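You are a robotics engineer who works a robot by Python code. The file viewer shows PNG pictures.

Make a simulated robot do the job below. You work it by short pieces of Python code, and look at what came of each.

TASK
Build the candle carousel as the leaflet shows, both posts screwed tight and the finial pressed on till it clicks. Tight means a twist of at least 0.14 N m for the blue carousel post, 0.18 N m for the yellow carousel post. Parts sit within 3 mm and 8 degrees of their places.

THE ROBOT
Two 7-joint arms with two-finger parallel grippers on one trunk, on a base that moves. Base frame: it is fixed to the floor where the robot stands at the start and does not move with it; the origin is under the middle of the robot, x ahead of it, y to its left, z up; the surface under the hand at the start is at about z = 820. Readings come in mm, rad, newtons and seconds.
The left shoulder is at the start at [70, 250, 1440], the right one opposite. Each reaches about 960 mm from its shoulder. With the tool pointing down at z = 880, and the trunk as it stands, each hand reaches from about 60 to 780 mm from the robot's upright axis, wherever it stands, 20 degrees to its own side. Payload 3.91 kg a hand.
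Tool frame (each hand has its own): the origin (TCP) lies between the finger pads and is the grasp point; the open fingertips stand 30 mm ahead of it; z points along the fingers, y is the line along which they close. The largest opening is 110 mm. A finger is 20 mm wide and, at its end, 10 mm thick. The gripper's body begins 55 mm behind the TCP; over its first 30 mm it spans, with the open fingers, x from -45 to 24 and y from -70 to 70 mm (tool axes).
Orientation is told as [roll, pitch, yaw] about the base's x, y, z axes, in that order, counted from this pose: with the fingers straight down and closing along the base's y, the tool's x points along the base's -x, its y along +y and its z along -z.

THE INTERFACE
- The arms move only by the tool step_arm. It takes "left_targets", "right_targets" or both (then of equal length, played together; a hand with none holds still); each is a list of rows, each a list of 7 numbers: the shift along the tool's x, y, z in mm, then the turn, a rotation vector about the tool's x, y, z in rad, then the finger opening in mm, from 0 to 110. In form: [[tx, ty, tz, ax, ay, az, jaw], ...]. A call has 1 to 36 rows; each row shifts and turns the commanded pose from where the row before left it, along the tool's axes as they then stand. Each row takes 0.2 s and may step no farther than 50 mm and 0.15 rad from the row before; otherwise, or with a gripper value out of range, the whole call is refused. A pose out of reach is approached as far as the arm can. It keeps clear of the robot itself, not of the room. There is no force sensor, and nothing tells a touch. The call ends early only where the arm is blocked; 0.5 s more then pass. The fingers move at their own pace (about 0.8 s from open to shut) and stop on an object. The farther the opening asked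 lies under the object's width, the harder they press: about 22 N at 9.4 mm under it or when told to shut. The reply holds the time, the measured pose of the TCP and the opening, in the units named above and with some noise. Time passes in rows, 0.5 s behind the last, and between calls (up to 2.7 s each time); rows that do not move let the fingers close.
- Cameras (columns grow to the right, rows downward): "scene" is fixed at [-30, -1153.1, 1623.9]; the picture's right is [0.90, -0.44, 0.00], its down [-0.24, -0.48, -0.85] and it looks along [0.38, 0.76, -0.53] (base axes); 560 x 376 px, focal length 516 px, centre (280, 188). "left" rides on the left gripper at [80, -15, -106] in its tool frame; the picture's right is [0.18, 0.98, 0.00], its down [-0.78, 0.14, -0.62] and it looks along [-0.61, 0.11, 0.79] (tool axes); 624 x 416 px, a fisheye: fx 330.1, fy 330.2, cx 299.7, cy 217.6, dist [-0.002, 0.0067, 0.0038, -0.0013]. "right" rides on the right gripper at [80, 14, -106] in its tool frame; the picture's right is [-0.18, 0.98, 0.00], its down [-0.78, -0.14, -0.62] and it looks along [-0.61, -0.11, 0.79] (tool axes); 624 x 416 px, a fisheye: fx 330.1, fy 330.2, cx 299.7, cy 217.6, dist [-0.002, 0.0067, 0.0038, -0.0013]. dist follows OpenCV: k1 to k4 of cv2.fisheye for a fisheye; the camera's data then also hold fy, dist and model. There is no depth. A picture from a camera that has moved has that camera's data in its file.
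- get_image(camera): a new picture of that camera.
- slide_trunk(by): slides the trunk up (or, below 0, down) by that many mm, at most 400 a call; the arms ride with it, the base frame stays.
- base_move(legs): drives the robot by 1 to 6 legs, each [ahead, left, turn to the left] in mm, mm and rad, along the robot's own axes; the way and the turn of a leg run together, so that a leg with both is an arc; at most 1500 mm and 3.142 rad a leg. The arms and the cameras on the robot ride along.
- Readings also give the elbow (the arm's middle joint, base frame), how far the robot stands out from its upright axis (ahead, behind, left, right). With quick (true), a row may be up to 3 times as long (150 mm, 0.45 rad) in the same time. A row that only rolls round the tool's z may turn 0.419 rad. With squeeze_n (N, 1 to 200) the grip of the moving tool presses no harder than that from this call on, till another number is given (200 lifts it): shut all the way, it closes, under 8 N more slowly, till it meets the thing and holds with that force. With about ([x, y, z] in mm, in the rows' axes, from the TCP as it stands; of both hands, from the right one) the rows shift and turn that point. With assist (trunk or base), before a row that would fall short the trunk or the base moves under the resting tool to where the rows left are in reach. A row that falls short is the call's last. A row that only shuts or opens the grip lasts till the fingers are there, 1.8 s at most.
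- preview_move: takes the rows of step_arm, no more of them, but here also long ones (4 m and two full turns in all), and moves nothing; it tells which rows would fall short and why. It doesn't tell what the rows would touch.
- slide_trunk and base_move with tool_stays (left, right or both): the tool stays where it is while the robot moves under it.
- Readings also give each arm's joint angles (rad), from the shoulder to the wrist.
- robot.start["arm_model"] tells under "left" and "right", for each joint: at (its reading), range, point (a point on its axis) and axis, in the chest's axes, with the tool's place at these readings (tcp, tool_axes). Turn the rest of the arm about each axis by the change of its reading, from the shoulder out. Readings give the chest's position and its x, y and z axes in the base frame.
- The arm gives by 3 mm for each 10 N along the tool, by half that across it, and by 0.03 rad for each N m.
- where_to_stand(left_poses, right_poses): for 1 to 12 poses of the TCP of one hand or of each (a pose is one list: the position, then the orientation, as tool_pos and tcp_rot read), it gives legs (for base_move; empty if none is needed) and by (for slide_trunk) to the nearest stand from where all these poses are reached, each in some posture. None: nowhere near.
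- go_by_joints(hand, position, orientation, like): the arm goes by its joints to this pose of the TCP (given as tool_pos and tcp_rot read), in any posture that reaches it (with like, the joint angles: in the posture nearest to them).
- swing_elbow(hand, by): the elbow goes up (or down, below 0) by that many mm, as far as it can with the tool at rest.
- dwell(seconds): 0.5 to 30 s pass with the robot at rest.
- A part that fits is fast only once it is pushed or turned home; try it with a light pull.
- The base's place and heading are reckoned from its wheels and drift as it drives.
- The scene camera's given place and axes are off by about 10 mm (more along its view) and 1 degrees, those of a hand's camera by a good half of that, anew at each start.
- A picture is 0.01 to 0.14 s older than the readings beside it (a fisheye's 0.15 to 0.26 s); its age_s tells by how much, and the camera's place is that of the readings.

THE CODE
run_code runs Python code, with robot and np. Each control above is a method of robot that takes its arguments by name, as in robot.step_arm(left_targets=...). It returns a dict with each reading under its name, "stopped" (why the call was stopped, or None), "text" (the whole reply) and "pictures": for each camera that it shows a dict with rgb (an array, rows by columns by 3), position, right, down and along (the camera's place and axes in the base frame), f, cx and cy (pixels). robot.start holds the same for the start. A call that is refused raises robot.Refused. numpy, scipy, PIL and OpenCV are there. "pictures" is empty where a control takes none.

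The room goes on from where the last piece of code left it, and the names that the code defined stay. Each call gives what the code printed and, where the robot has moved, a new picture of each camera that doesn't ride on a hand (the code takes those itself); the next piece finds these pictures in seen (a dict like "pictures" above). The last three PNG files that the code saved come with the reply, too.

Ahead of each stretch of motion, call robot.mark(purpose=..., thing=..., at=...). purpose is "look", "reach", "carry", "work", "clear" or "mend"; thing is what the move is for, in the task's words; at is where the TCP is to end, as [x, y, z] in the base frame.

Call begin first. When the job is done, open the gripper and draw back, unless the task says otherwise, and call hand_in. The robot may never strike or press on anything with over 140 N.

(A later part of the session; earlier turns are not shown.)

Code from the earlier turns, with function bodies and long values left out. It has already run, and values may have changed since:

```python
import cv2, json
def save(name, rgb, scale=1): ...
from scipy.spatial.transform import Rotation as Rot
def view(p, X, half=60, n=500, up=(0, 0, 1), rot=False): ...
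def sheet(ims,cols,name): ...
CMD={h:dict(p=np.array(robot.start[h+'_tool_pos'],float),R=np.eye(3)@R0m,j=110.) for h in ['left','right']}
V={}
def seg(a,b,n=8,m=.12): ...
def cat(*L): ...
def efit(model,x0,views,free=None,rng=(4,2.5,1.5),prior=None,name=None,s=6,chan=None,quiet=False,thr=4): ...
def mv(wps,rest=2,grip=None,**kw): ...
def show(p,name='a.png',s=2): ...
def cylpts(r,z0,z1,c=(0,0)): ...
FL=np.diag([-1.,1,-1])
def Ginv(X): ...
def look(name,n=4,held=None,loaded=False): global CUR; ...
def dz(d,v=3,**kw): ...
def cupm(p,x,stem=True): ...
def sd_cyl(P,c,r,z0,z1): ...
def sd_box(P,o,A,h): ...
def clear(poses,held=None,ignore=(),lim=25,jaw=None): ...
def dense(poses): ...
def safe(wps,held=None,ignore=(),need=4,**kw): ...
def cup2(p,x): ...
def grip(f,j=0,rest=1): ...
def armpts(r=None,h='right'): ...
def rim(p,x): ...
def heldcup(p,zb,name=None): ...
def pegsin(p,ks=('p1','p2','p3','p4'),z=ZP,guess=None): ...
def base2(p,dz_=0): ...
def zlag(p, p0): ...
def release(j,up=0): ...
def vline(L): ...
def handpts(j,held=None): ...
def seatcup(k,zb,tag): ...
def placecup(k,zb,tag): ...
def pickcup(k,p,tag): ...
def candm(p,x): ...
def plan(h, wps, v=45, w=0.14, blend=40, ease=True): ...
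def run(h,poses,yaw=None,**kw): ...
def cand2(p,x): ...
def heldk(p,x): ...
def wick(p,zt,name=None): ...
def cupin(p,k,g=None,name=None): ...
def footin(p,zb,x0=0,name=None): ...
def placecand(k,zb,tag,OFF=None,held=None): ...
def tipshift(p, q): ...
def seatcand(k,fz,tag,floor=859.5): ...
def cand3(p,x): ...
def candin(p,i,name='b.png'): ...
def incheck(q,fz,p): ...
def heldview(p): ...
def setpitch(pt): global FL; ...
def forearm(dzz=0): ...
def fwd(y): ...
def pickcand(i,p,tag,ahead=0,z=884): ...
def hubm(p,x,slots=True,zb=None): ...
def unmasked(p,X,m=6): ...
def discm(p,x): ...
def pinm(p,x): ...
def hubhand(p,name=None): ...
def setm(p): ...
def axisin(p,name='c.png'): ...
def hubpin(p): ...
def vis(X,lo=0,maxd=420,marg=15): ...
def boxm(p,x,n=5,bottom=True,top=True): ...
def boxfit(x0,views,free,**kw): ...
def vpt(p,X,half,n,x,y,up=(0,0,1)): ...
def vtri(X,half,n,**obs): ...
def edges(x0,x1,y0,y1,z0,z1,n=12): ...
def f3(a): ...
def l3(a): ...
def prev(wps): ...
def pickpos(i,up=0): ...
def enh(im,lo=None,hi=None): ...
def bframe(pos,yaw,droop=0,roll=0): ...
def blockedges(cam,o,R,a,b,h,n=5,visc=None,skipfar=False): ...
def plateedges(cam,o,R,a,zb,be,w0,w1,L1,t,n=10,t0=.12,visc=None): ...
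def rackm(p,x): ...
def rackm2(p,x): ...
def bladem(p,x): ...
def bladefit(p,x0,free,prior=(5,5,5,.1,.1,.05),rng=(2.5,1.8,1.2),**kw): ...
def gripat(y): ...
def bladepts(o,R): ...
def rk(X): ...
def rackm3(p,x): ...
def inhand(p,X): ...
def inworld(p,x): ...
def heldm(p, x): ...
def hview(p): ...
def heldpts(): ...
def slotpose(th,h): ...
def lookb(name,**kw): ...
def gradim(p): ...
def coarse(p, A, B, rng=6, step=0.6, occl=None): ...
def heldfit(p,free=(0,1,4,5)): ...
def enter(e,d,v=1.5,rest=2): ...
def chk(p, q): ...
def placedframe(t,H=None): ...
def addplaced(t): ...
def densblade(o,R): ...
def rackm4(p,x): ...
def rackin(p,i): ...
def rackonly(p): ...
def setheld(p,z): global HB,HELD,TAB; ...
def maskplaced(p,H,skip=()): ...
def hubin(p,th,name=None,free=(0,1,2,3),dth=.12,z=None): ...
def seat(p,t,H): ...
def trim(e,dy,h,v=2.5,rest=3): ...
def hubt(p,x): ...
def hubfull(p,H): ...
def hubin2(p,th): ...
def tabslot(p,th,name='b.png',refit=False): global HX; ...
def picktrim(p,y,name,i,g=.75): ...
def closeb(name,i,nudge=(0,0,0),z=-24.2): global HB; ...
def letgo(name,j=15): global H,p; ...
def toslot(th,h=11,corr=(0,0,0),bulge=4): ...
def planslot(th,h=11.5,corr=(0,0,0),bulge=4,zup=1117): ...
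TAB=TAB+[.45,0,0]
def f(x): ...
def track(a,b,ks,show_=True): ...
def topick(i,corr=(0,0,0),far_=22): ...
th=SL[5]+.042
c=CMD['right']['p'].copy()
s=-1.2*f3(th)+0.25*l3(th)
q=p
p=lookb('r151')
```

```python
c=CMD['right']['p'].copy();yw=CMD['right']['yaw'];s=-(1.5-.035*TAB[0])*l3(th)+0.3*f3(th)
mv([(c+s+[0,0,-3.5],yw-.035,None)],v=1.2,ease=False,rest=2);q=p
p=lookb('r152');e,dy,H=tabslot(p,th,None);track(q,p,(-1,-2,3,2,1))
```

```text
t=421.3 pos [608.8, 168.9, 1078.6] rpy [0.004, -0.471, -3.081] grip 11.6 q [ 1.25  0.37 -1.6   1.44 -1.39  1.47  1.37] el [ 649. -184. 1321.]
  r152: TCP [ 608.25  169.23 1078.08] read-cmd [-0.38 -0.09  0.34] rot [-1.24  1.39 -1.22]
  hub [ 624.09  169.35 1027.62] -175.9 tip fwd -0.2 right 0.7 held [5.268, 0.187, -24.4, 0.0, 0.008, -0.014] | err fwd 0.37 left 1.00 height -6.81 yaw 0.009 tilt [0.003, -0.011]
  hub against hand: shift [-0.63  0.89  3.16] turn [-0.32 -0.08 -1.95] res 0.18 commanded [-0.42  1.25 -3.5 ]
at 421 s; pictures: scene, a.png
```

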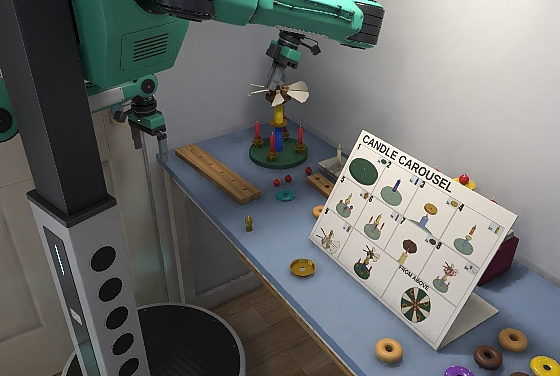

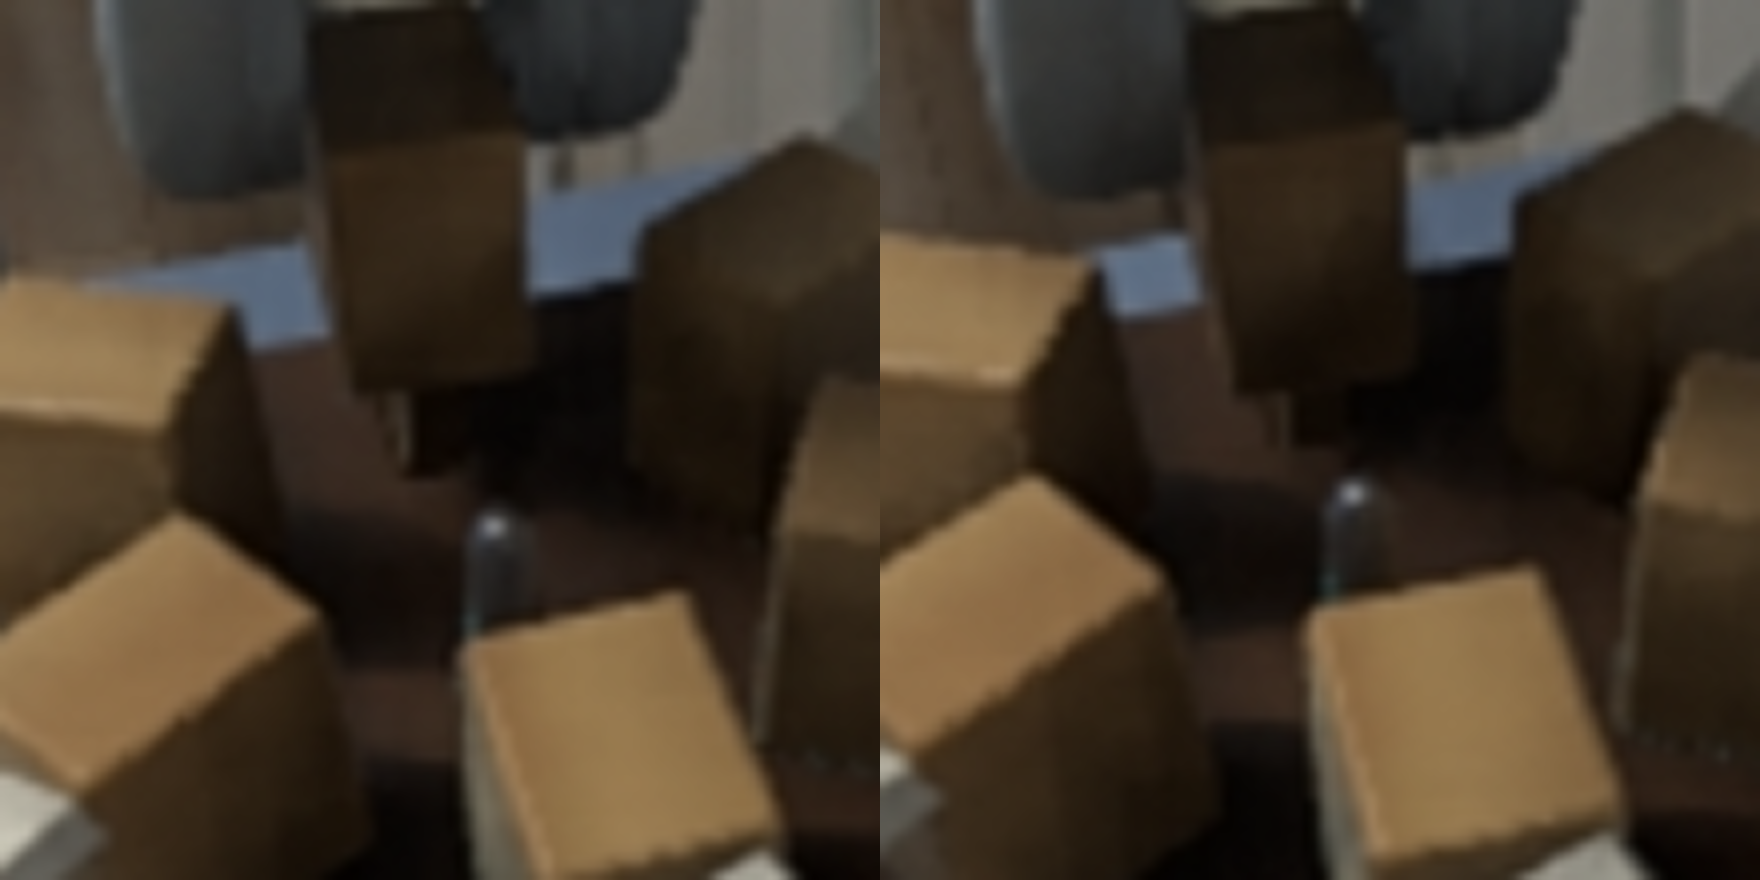

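```python
c=CMD['right']['p'].copy()
mv([(c+0.2*l3(th)+[0,0,-6.4],None,None)],v=1.8,ease=False,rest=2);q=p
p=lookb('r153');e,dy,H=tabslot(p,th,None);track(q,p,(-1,-2,3,2,1))
sheet([enh(view(v,inworld(v,[4,0,-32]),38,800)) for v in(V['r140'],p)],2,'c.png')
```

```text
t=422.6 pos [609.0, 168.0, 1073.0] rpy [0.002, -0.471, -3.081] grip 11.6 q [ 1.24  0.37 -1.6   1.43 -1.39  1.46  1.36] el [ 646. -187. 1320.]
  r153: TCP [ 607.96  168.62 1072.75] read-cmd [-0.79 -0.65  1.85] rot [ 0.78  1.45 -0.88]
  hub [ 623.64  168.81 1027.94] -176.4 tip fwd -0.2 right 1.1 held [5.268, 0.187, -24.4, 0.0, 0.008, -0.014] | err fwd 0.53 left 0.83 height -12.44 yaw 0.000 tilt [0.003, -0.013]
  hub against hand: shift [0.24 0.08 5.79] turn [-0.01  0.22 -0.59] res 0.21 commanded [ 0.02 -0.2  -6.4 ]
at 423 s; pictures: scene, a.png, c.png
```

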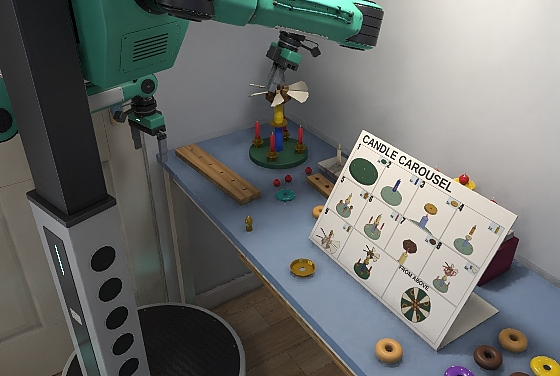

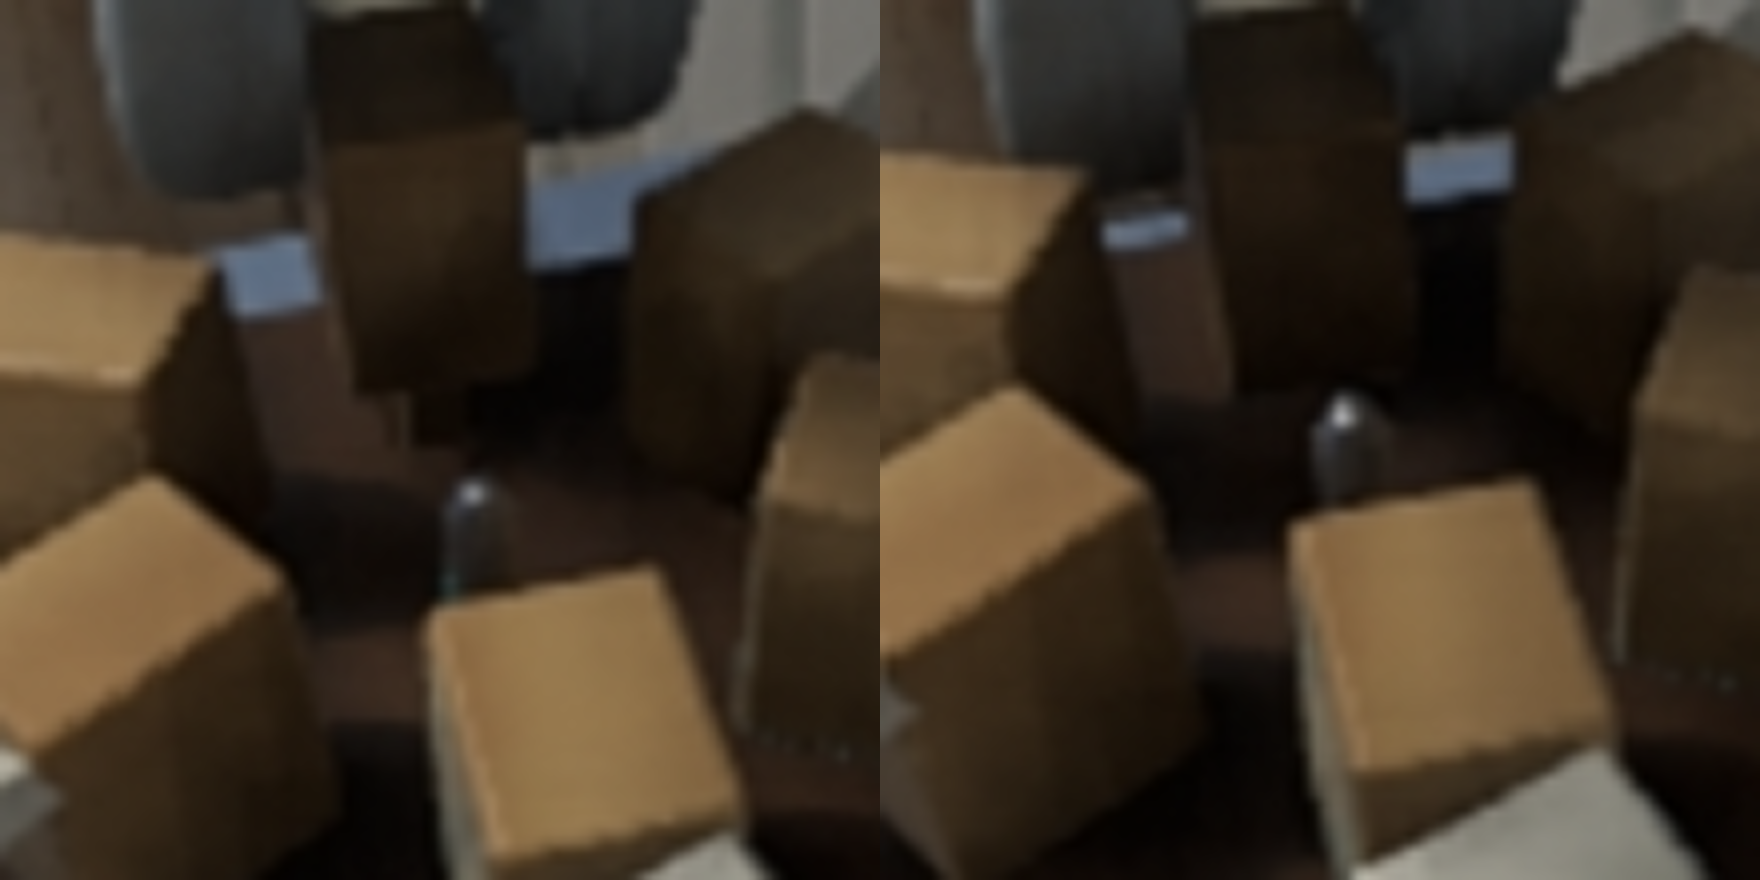

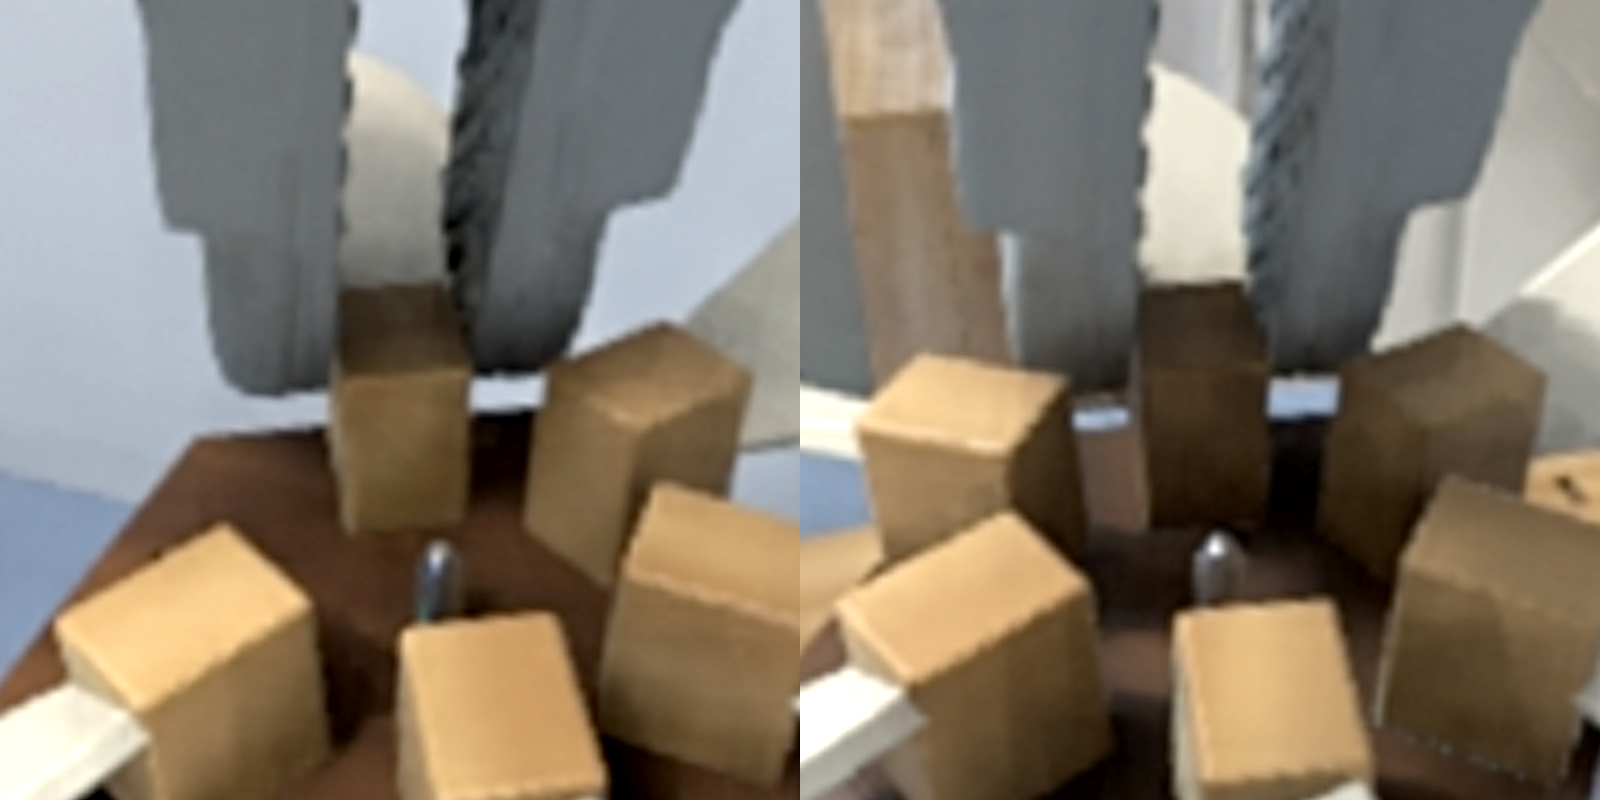

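```python
letgo('r154')
```

```text
t=423.4 pos [607.7, 167.8, 1072.6] rpy [0.0, -0.471, -3.081] grip 15.5 q [ 1.24  0.37 -1.6   1.43 -1.39  1.46  1.36] el [ 646. -190. 1321.]
t=424.8 pos [608.0, 166.9, 1092.5] rpy [0.002, -0.471, -3.081] grip 15.5 q [ 1.27  0.38 -1.59  1.46 -1.37  1.49  1.39] el [ 647. -191. 1329.]
  r154: TCP [ 607.69  167.68 1092.55] read-cmd [-1.2  -2.03  0.16] rot [ 1.04  3.19 -2.14]
[ 624.46  169.47 1027.21] [-177.17   -0.51   -1.97]
  blade at 63: foot r 25.3 side -1.9 up 4.1 yaw -3.3 droop 0.8 roll 3.3
  blade at 3: foot r 22.6 side -0.4 up 0.7 yaw 0.4 droop 6.6 roll -0.5
  blade at -57: foot r 25.0 side 2.6 up 4.3 yaw -0.1 droop 3.9 roll 0.4
  blade at -117: foot r 23.5 side -0.3 up 1.6 yaw 0.5 droop 3.9 roll -0.1
  blade at -235: foot r 22.3 side -1.4 up 2.7 yaw -0.4 droop 3.7 roll 0.6
  blade at -175: foot r 23.8 side -0.8 up 1.2 yaw -0.4 droop 2.2 roll -2.5
at 425 s; pictures: scene, a.png, c.png
```

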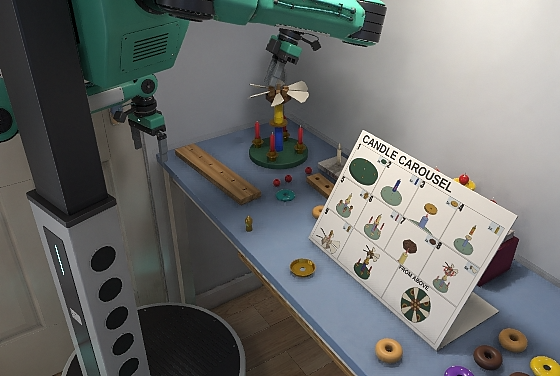

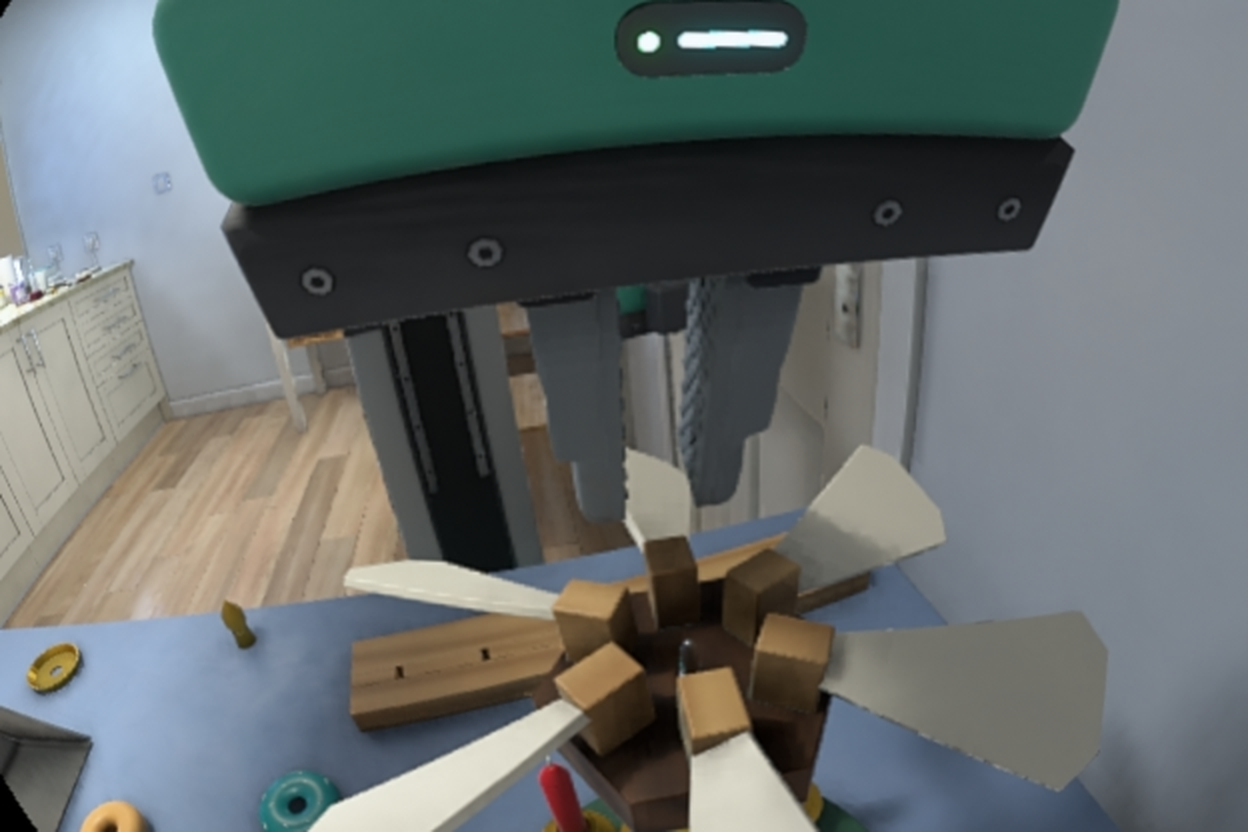

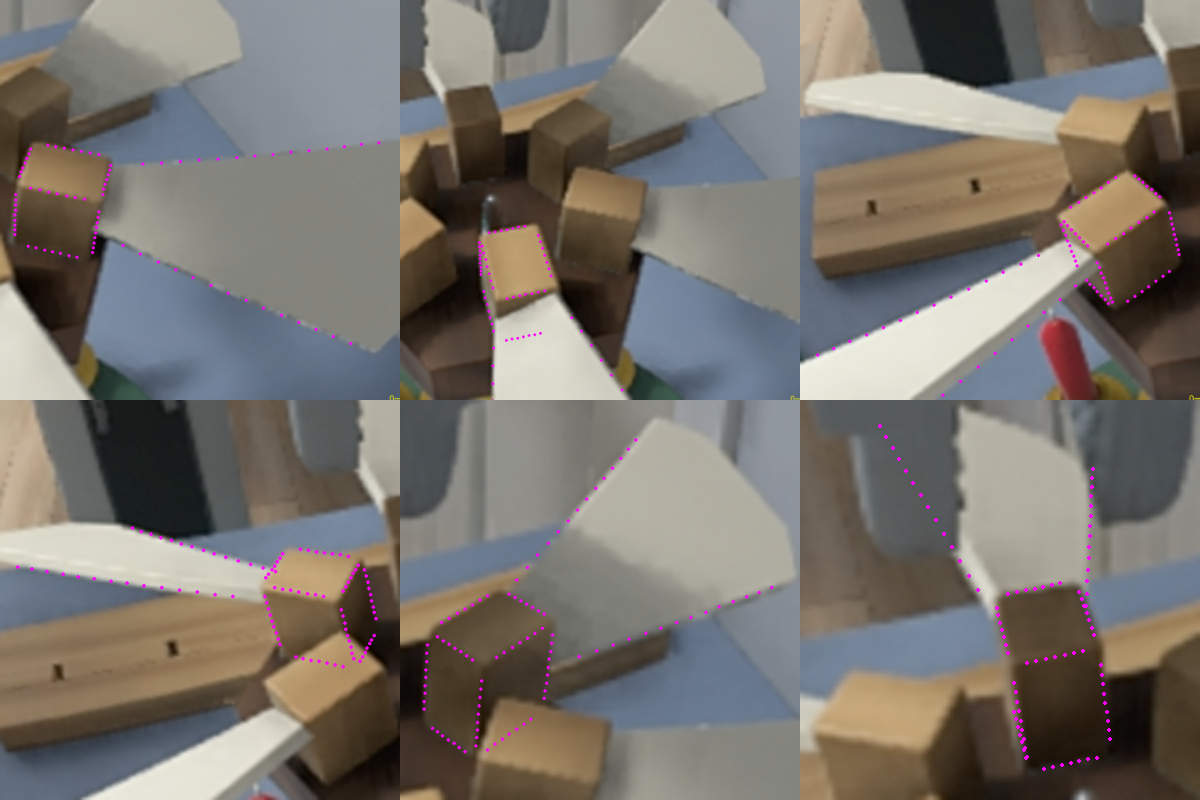

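```python
X=np.array([384.,-155,842]);L=sorted(vis(X,maxd=450,marg=10),key=lambda t:t[1]);print([(k,int(d),int(a)) for k,d,a in L])
ims=[];FK=[]
for k,d,a in L:
    if any(np.linalg.norm(V[k]['position']-V[s]['position'])<35 for s in FK): continue
    FK.append(k);im=enh(view(V[k],X,36,450));cv2.putText(im,k+' %d'%d,(5,20),0,.7,(255,0,0),2);ims.append(im)
sheet(ims[:12],4,'a.png');print(FK)
```

```text
[('r59', 182, -121), ('r58', 215, -123), ('r62', 234, 74), ('r124', 262, 43), ('r125', 263, 43), ('r105', 295, 54), ('r104', 295, 54), ('r103', 296, 54), ('r94', 335, 62), ('r95', 336, 62), ('r0', 341, 152), ('r93', 344, 63), ('r96', 366, 62)]
['r59', 'r58', 'r62', 'r124', 'r105', 'r94', 'r0', 'r96']
at 425 s; pictures: a.png
```

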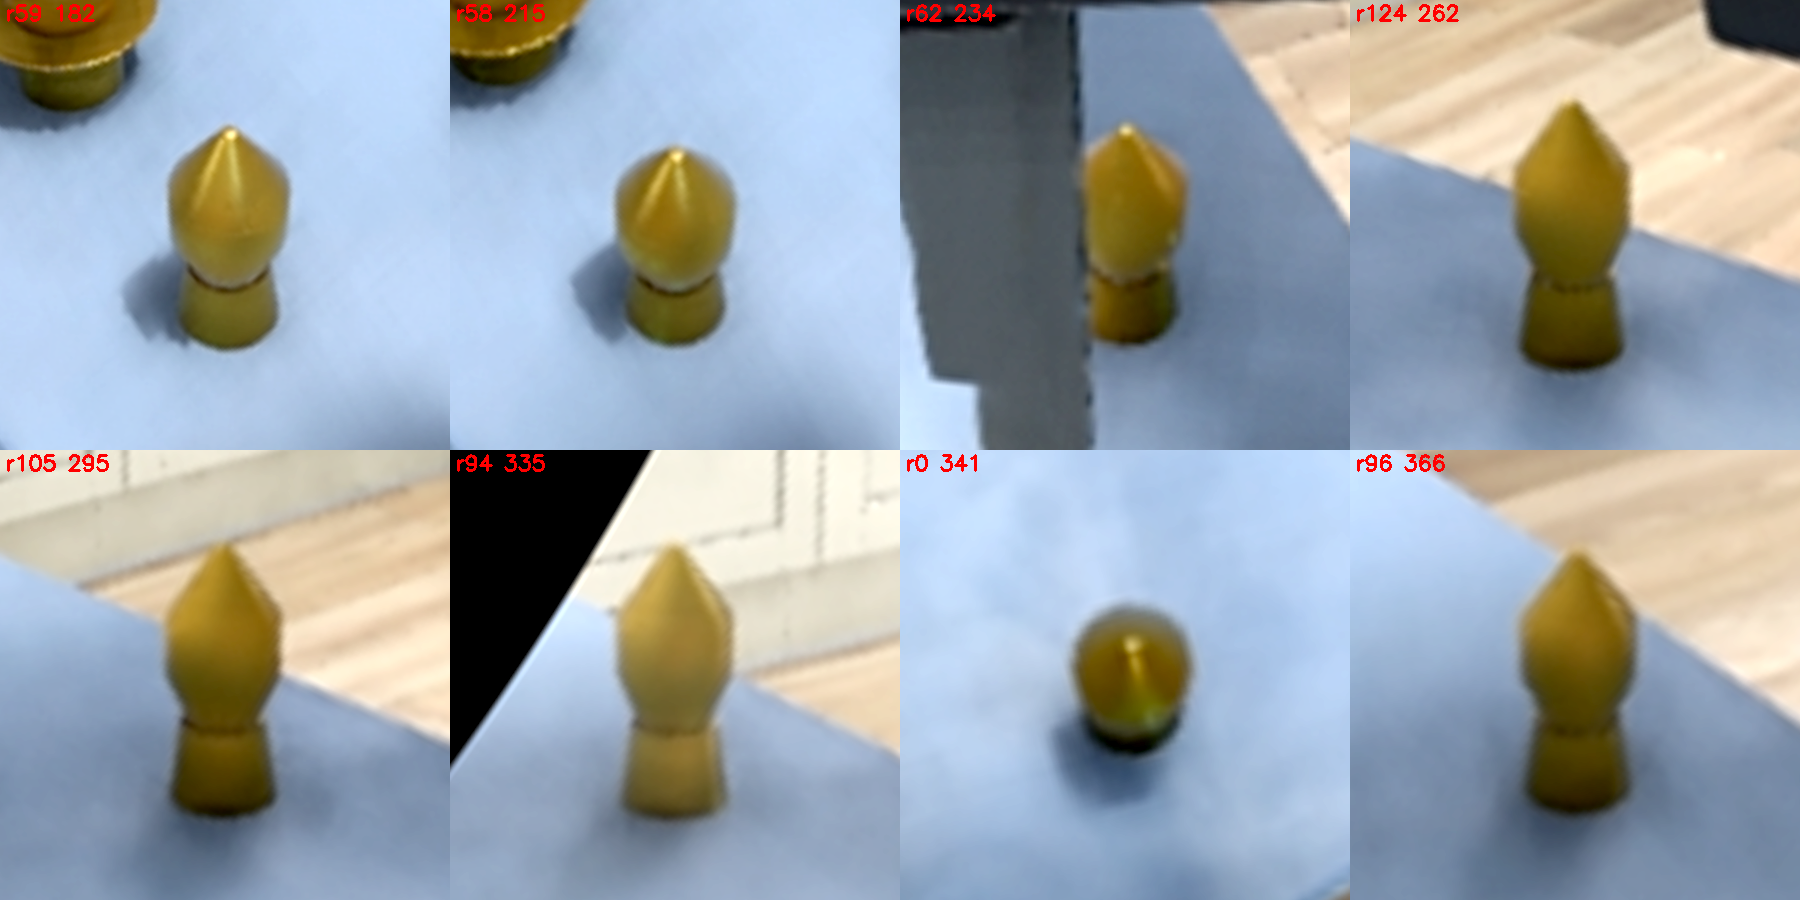

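```python
def conesil(cam,o,R,z0,r0,z1,r1,n=6,m=.15):
    c=(cam-o)@R;D=np.hypot(c[0],c[1]);az=np.arctan2(c[1],c[0]);k=(r1-r0)/(z1-z0);cb=(r0+k*(c[2]-z0))/D
    b=np.arccos(np.clip(cb,-1,1));L=[]
    for s in(-1,1):
        u=f3(az+s*b);L.append(seg(r0*u+[0,0,z0],r1*u+[0,0,z1],n,m))
    return cat(*L),abs(cb)<.93
def finedges(cam,o,R,S,parts,ok=None):
    rb,rn,zn,rm,z1,z2,zt,rk=S;L=[];c=(cam-o)@R;az=np.arctan2(c[1],c[0])
    segs=dict(foot=(0,rb,zn,rn),low=(zn+1,rk,z1,rm),mid=(z1,rm,z2,rm),top=(z2,rm,zt,.4))
    for k in parts:
        if k in segs: L.append(conesil(cam,o,R,*segs[k])[0])
    def arc(r,z,a0,span,n):
        a=a0+np.radians(np.linspace(-span,span,n));f=lambda a:np.c_[r*np.cos(a),r*np.sin(a),0*a+z];return f(a),f(a+1e-3)
    if 'base' in parts: L.append(arc(rb,0,az,70,14))
    if 'neck' in parts: L.append(arc(rn,zn,az,40,5))
    if 'tip' in parts: L.append(arc(.4,zt,az+np.pi,30,3))
    A,B=cat(*L);return o+A@R.T,o+B@R.T
FKS=['r124','r105','r94','r96','r59','r58','r78c','r77'];IX={id(V[k]):i for i,k in enumerate(FKS)}
def finm(p,x):
    o=x[:3]+x[11+3*IX[id(p)]:14+3*IX[id(p)]]
    parts=('foot','mid','base','tip') if p is V['r59'] or p is V['r58'] else ('foot','low','mid','top','base','neck','tip')
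    return finedges(p['position'],o,np.eye(3),x[3:11],parts)
x0=np.r_[384.3,-155,819.3,8.4,7,14,9.3,23,31,45,6.5,np.zeros(3*len(FKS))]
FN=efit(finm,x0,[V[k] for k in FKS],rng=(3,2.5,1.8,1.2),thr=3,prior=[3,3,1,2,2,3,2,3,3,3,2]+[.6]*(3*len(FKS)),quiet=True,name='a.png',chan=(.6,.4,-1));print(FN[:11]);print(FN[11:].reshape(-1,3))
```

```text
[ 382.89 -157.32  819.3     8.31    6.71   13.31    8.94   22.59   31.09   43.86    6.05]
[[ 0.1   0.51 -0.53]
 [-0.16 -0.07  0.18]
 [ 0.05  0.07  0.2 ]
 [-0.41  0.23 -0.  ]
 [ 0.21 -0.18  3.19]
 [-0.41 -0.11  2.79]
 [ 0.03 -0.12 -1.58]
 [ 0.67 -0.19 -0.08]]
at 425 s; pictures: a.png
```

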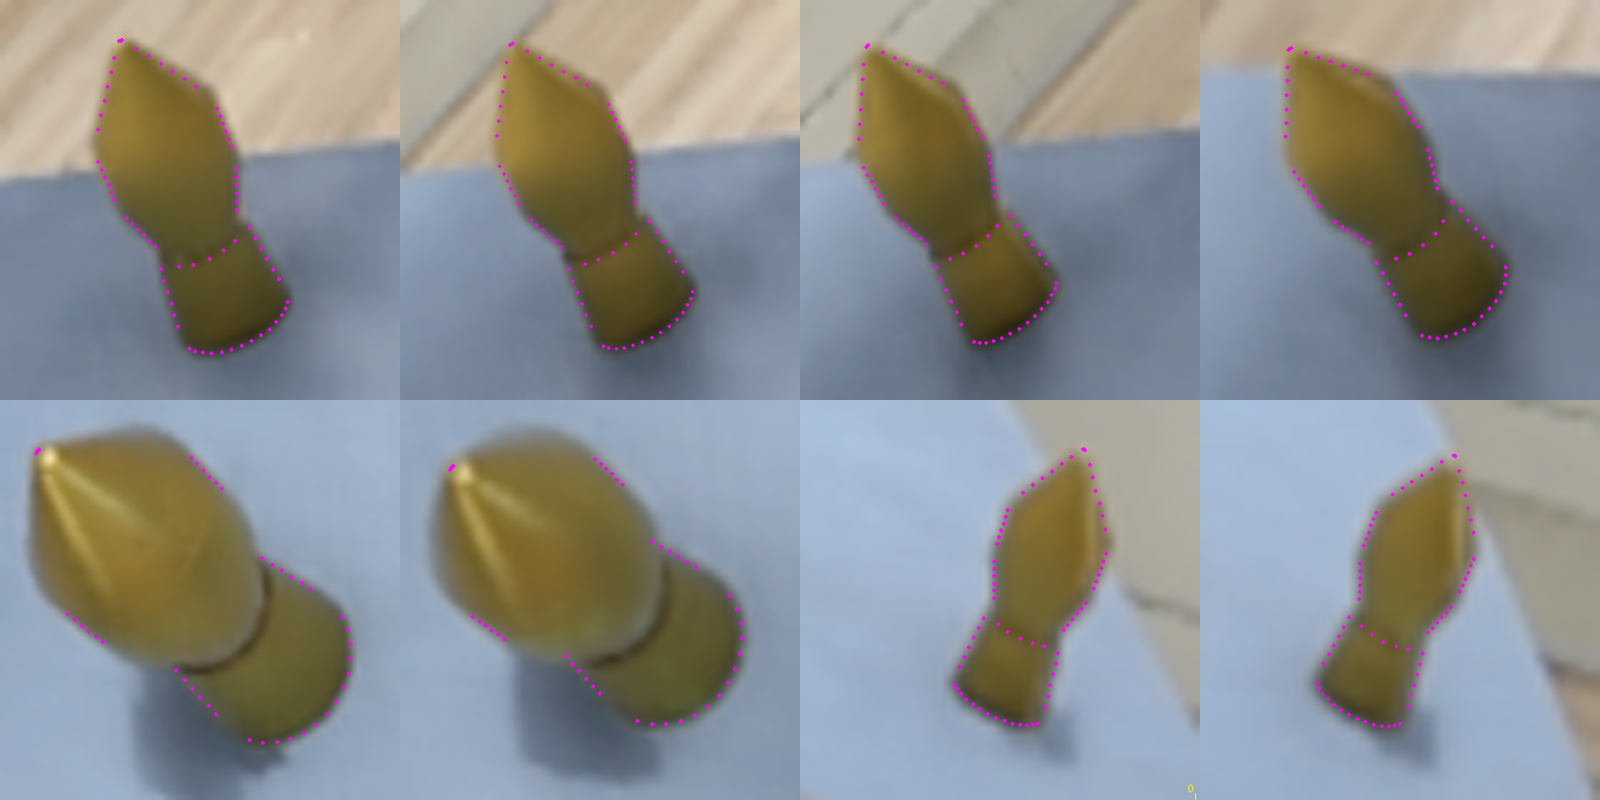

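```python
FS=FN[3:11].copy();FS[[0,1,3]]+=[.1,.1,.1];FP=np.array([383.4,-156.0,819.3]);yawF=-2.36;GZ=51.8
robot.mark(purpose='reach',thing='finial',at=(FP+[0,0,GZ]).tolist())
c=CMD['right']['p'].copy()
wps=[(c+[0,0,12],None,None),(Ginv([500,40,1100]),-2.8,24,-.25),(Ginv(FP+[8,20,170]),yawF,32,0.),(Ginv(FP+[0,0,GZ+35]),None,None),(Ginv(FP+[0,0,GZ+6]),None,None)]
safe(wps,ignore=('finial',),blend=50,rest=3)
setpitch(0);p=look('r155');show(p,'a.png')
def fin1(p,x): return finedges(p['position'],x[:3],Rot.from_rotvec([x[3],x[4],0]).as_matrix(),FS,fin1.parts)
fin1.parts=('foot','mid','base','tip')
x=np.r_[FP,0,0];s,d=coarse(p,*fin1(p,x),rng=5);x[:2]+=d
x=efit(fin1,x,[p],free=[0,1],rng=(2.5,1.8,1.2),chan=(.6,.4,-1),thr=3,name='b.png');print(inhand(p,x[:3]))
```

```text
clearances {'blades': 20.0}
t=428.9 pos [381.1, -158.3, 876.2] rpy [0.005, -0.004, -2.365] grip 31.7 q [ 0.81  0.92 -2.14  2.17 -2.78  1.09  1.38] el [ 550. -425. 1255.]
  r155: TCP [ 381.23 -157.17  876.66] read-cmd [-3.05 -1.64 -0.62] rot [-4.34 -1.56 -4.05]
fit [ 383.93 -156.62  819.3     0.      0.  ] med res 0.11 n ['37/41']
[ -2.53   1.25 -57.36]
at 429 s; pictures: scene, a.png, b.png
```

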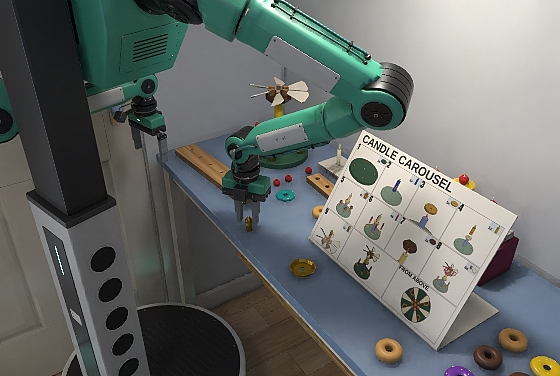

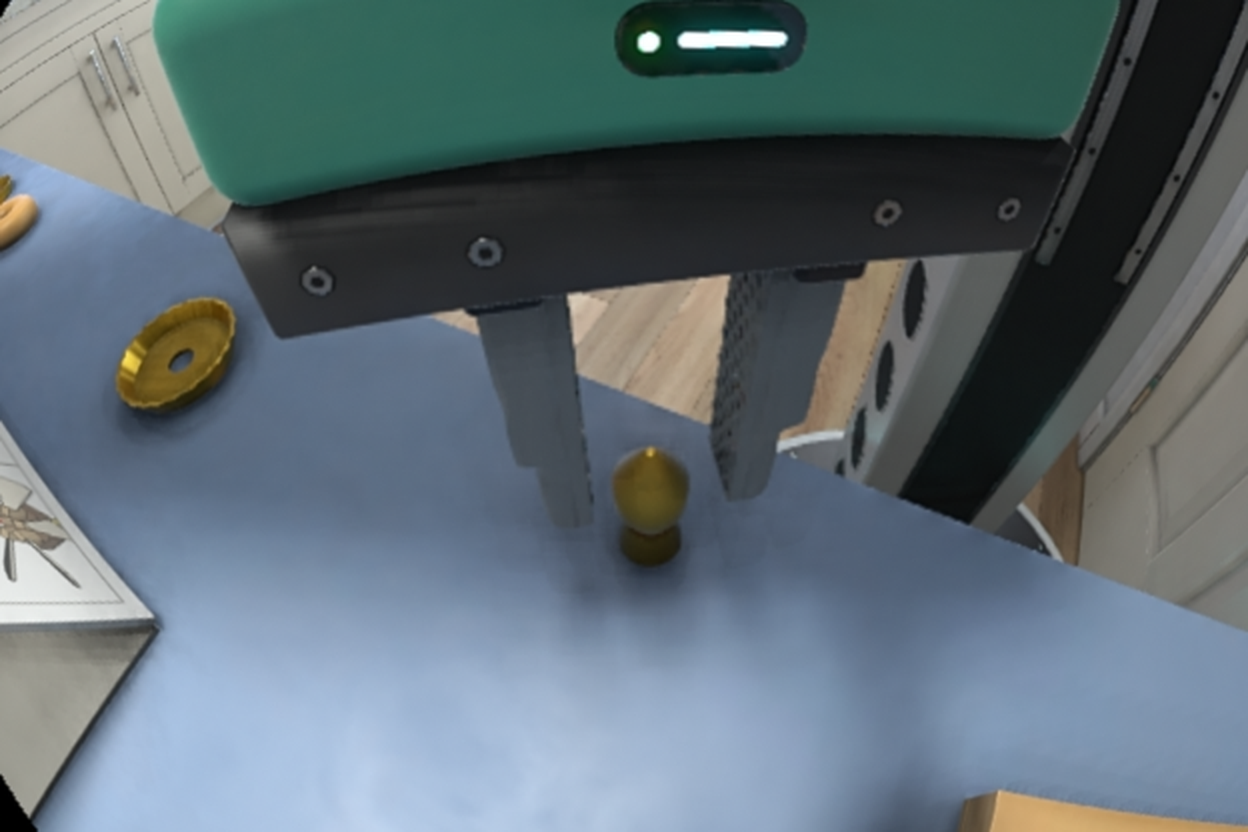

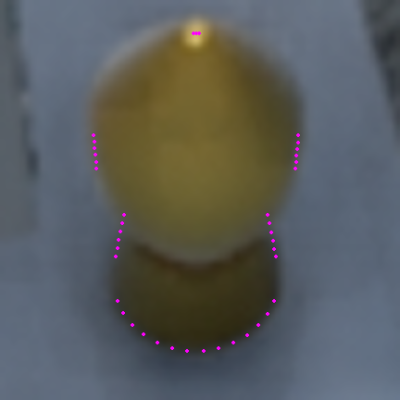

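```python
e=x[:3]+[0,0,GZ]-p['P'];print(e)
mv([(CMD['right']['p']+e*[.7,.7,1],None,26)],v=4,ease=False,rest=3)
p=look('r156');x=efit(fin1,x,[p],free=[0,1],rng=(3,2.5,1.8,1.2),chan=(.6,.4,-1),thr=3,name='b.png');print(inhand(p,x[:3]))
```

```text
[ 2.7   0.55 -5.56]
t=430.0 pos [383.1, -156.3, 871.3] rpy [0.003, -0.004, -2.365] grip 26.3 q [ 0.8   0.91 -2.13  2.15 -2.77  1.08  1.37] el [ 549. -423. 1255.]
  r156: TCP [ 383.5  -155.78  871.11] read-cmd [-2.5  -0.22 -0.61] rot [-2.76 -0.26 -4.19]
fit [ 384.6  -157.07  819.3     0.      0.  ] med res 0.18 n ['38/41']
[ -0.07   1.55 -51.81]
at 430 s; pictures: scene, b.png
```

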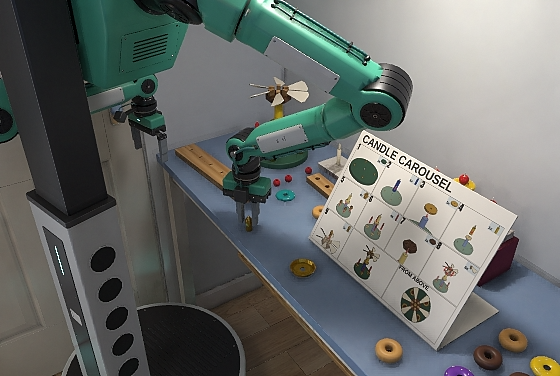

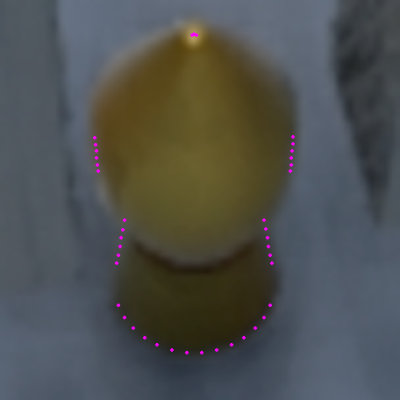

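```python
mv([(CMD['right']['p']+1.15*l3(yawF),None,23)],v=3,ease=False,rest=1)
grip(10,rest=2)
p=look('r157');q=heldview(p)
xh=efit(fin1,np.r_[0,0,-51.8,0,0],[q],free=[0,1,3,4],rng=(3,2.5,1.8,1.2),chan=(.6,.4,-1),thr=3,name='b.png',prior=[3,3,1,.05,.05]);print(np.round(xh,3).tolist())
sheet([enh(view(v,inworld(v,[0,0,-28]),28,700)) for v in(V['r156'],p)],2,'c.png')
```

```text
t=430.6 pos [385.0, -157.2, 872.1] rpy [0.003, -0.005, -2.365] grip 23.4 q [ 0.81  0.92 -2.13  2.15 -2.77  1.08  1.36] el [ 551. -426. 1253.]
t=431.8 pos [383.9, -157.1, 870.4] rpy [-0.004, -0.006, -2.364] grip 18.2 q [ 0.81  0.92 -2.13  2.15 -2.77  1.07  1.36] el [ 549. -426. 1258.]
  r157: TCP [ 383.99 -156.51  871.12] read-cmd [-2.96 -0.09 -0.6 ] rot [ 0.71  6.49 -4.21]
fit [  0.44   0.14 -51.8    0.05   0.14] med res 0.09 n ['37/41']
[0.44, 0.14, -51.8, 0.047, 0.144]
at 432 s; pictures: scene, b.png, c.png
```

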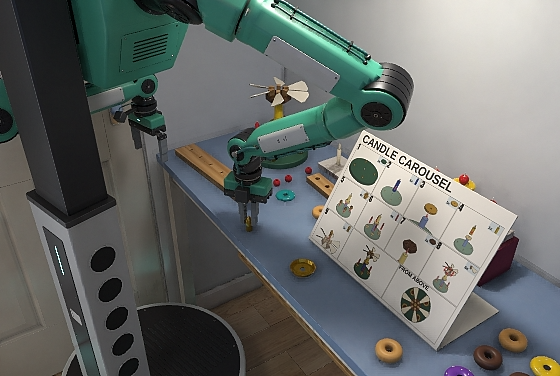

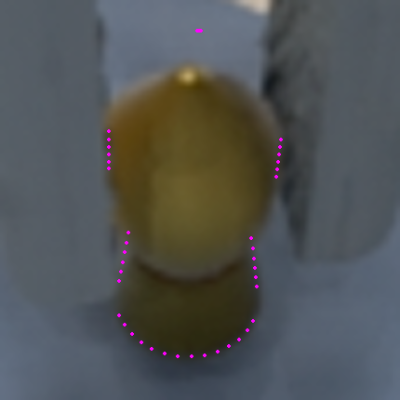

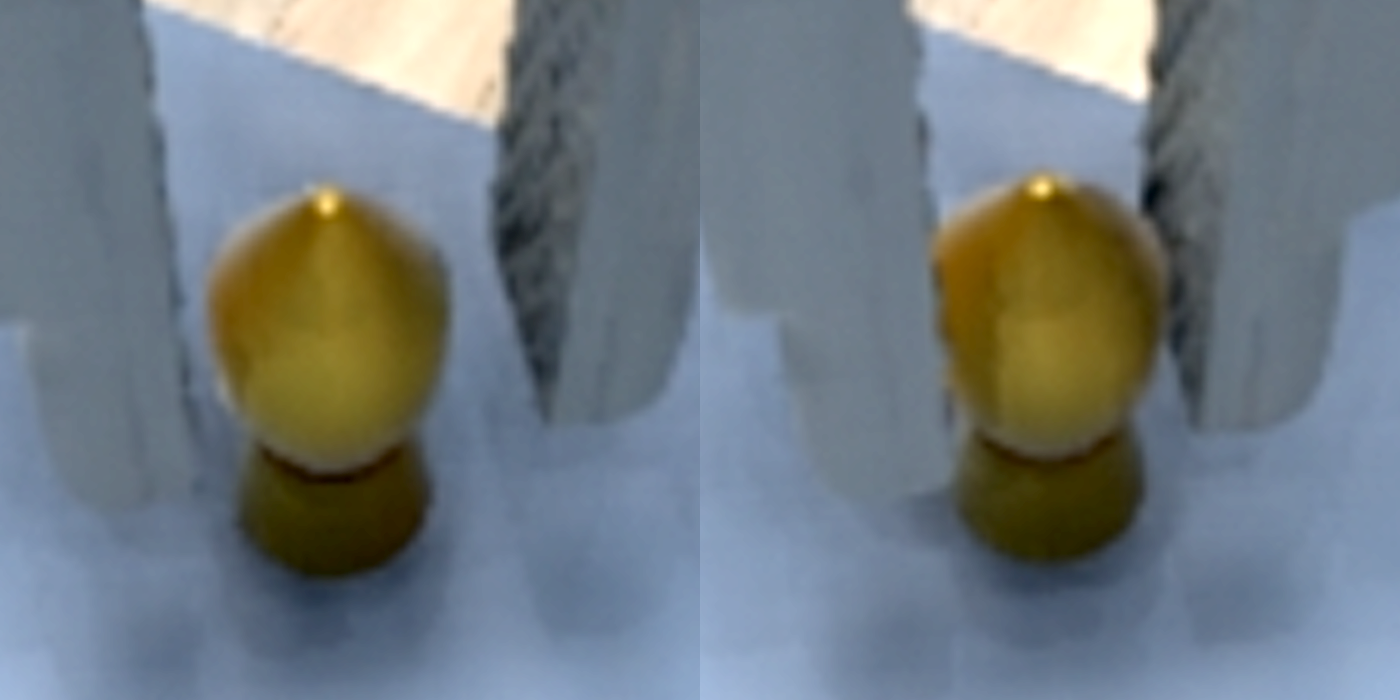

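```python
fin1.parts=('foot','base')
xh=efit(fin1,np.r_[1,0.3,-51.8,0,0],[q],free=[0,1],rng=(2.5,1.8,1.2),chan=(.6,.4,-1),thr=3);FH=xh[:3].copy()
HELD=cylpts(FH,9.3,0,44) @FL.T if False else np.array([FH+[9*np.cos(a),9*np.sin(a),z] for a in np.arange(12)*np.pi/6 for z in(0,8,16,30)])@FL.T
PIN=np.array([625.9,168.5])
def overpin(h): return np.r_[PIN,1039+h-FH[2]]-FH[0]*f3(yawF)-FH[1]*l3(yawF)
robot.mark(purpose='carry',thing='finial',at=overpin(-12).tolist())
c=CMD['right']['p'].copy()
wps=[(c+[0,0,70],None,None),(Ginv([470,-20,1095]),None,None),(Ginv(overpin(36)+[-35,-40,0]),None,None),(Ginv(overpin(22)),None,None)]
safe(wps,held=HELD,ignore=('finial',),blend=55,rest=4)
HULL=np.array([FH+[r*np.cos(a),r*np.sin(a),z] for a in np.arange(12)*np.pi/6 for r,z in((8.6,0),(9.3,30),(0,44))])@FL.T
p=look('r158',held=HULL);show(p,'a.png');save('b.png',enh(view(p,[*PIN,1045],32,900)))
```

```text
fit [  1.    -0.02 -51.8    0.     0.  ] med res 0.11 n ['25/26']
  clearances {'pin': 19.8, 'blades': 16.1}
t=435.5 pos [628.6, 167.8, 1112.2] rpy [0.002, -0.002, -2.366] grip 18.2 q [ 1.37  0.4  -1.67  1.69 -1.78  1.42  0.94] el [ 656. -197. 1365.]
  r158: TCP [ 627.23  168.44 1112.24] read-cmd [ 0.85 -1.05 -0.79] rot [-0.42 -1.51 -4.62]
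at 436 s; pictures: scene, a.png, b.png
```

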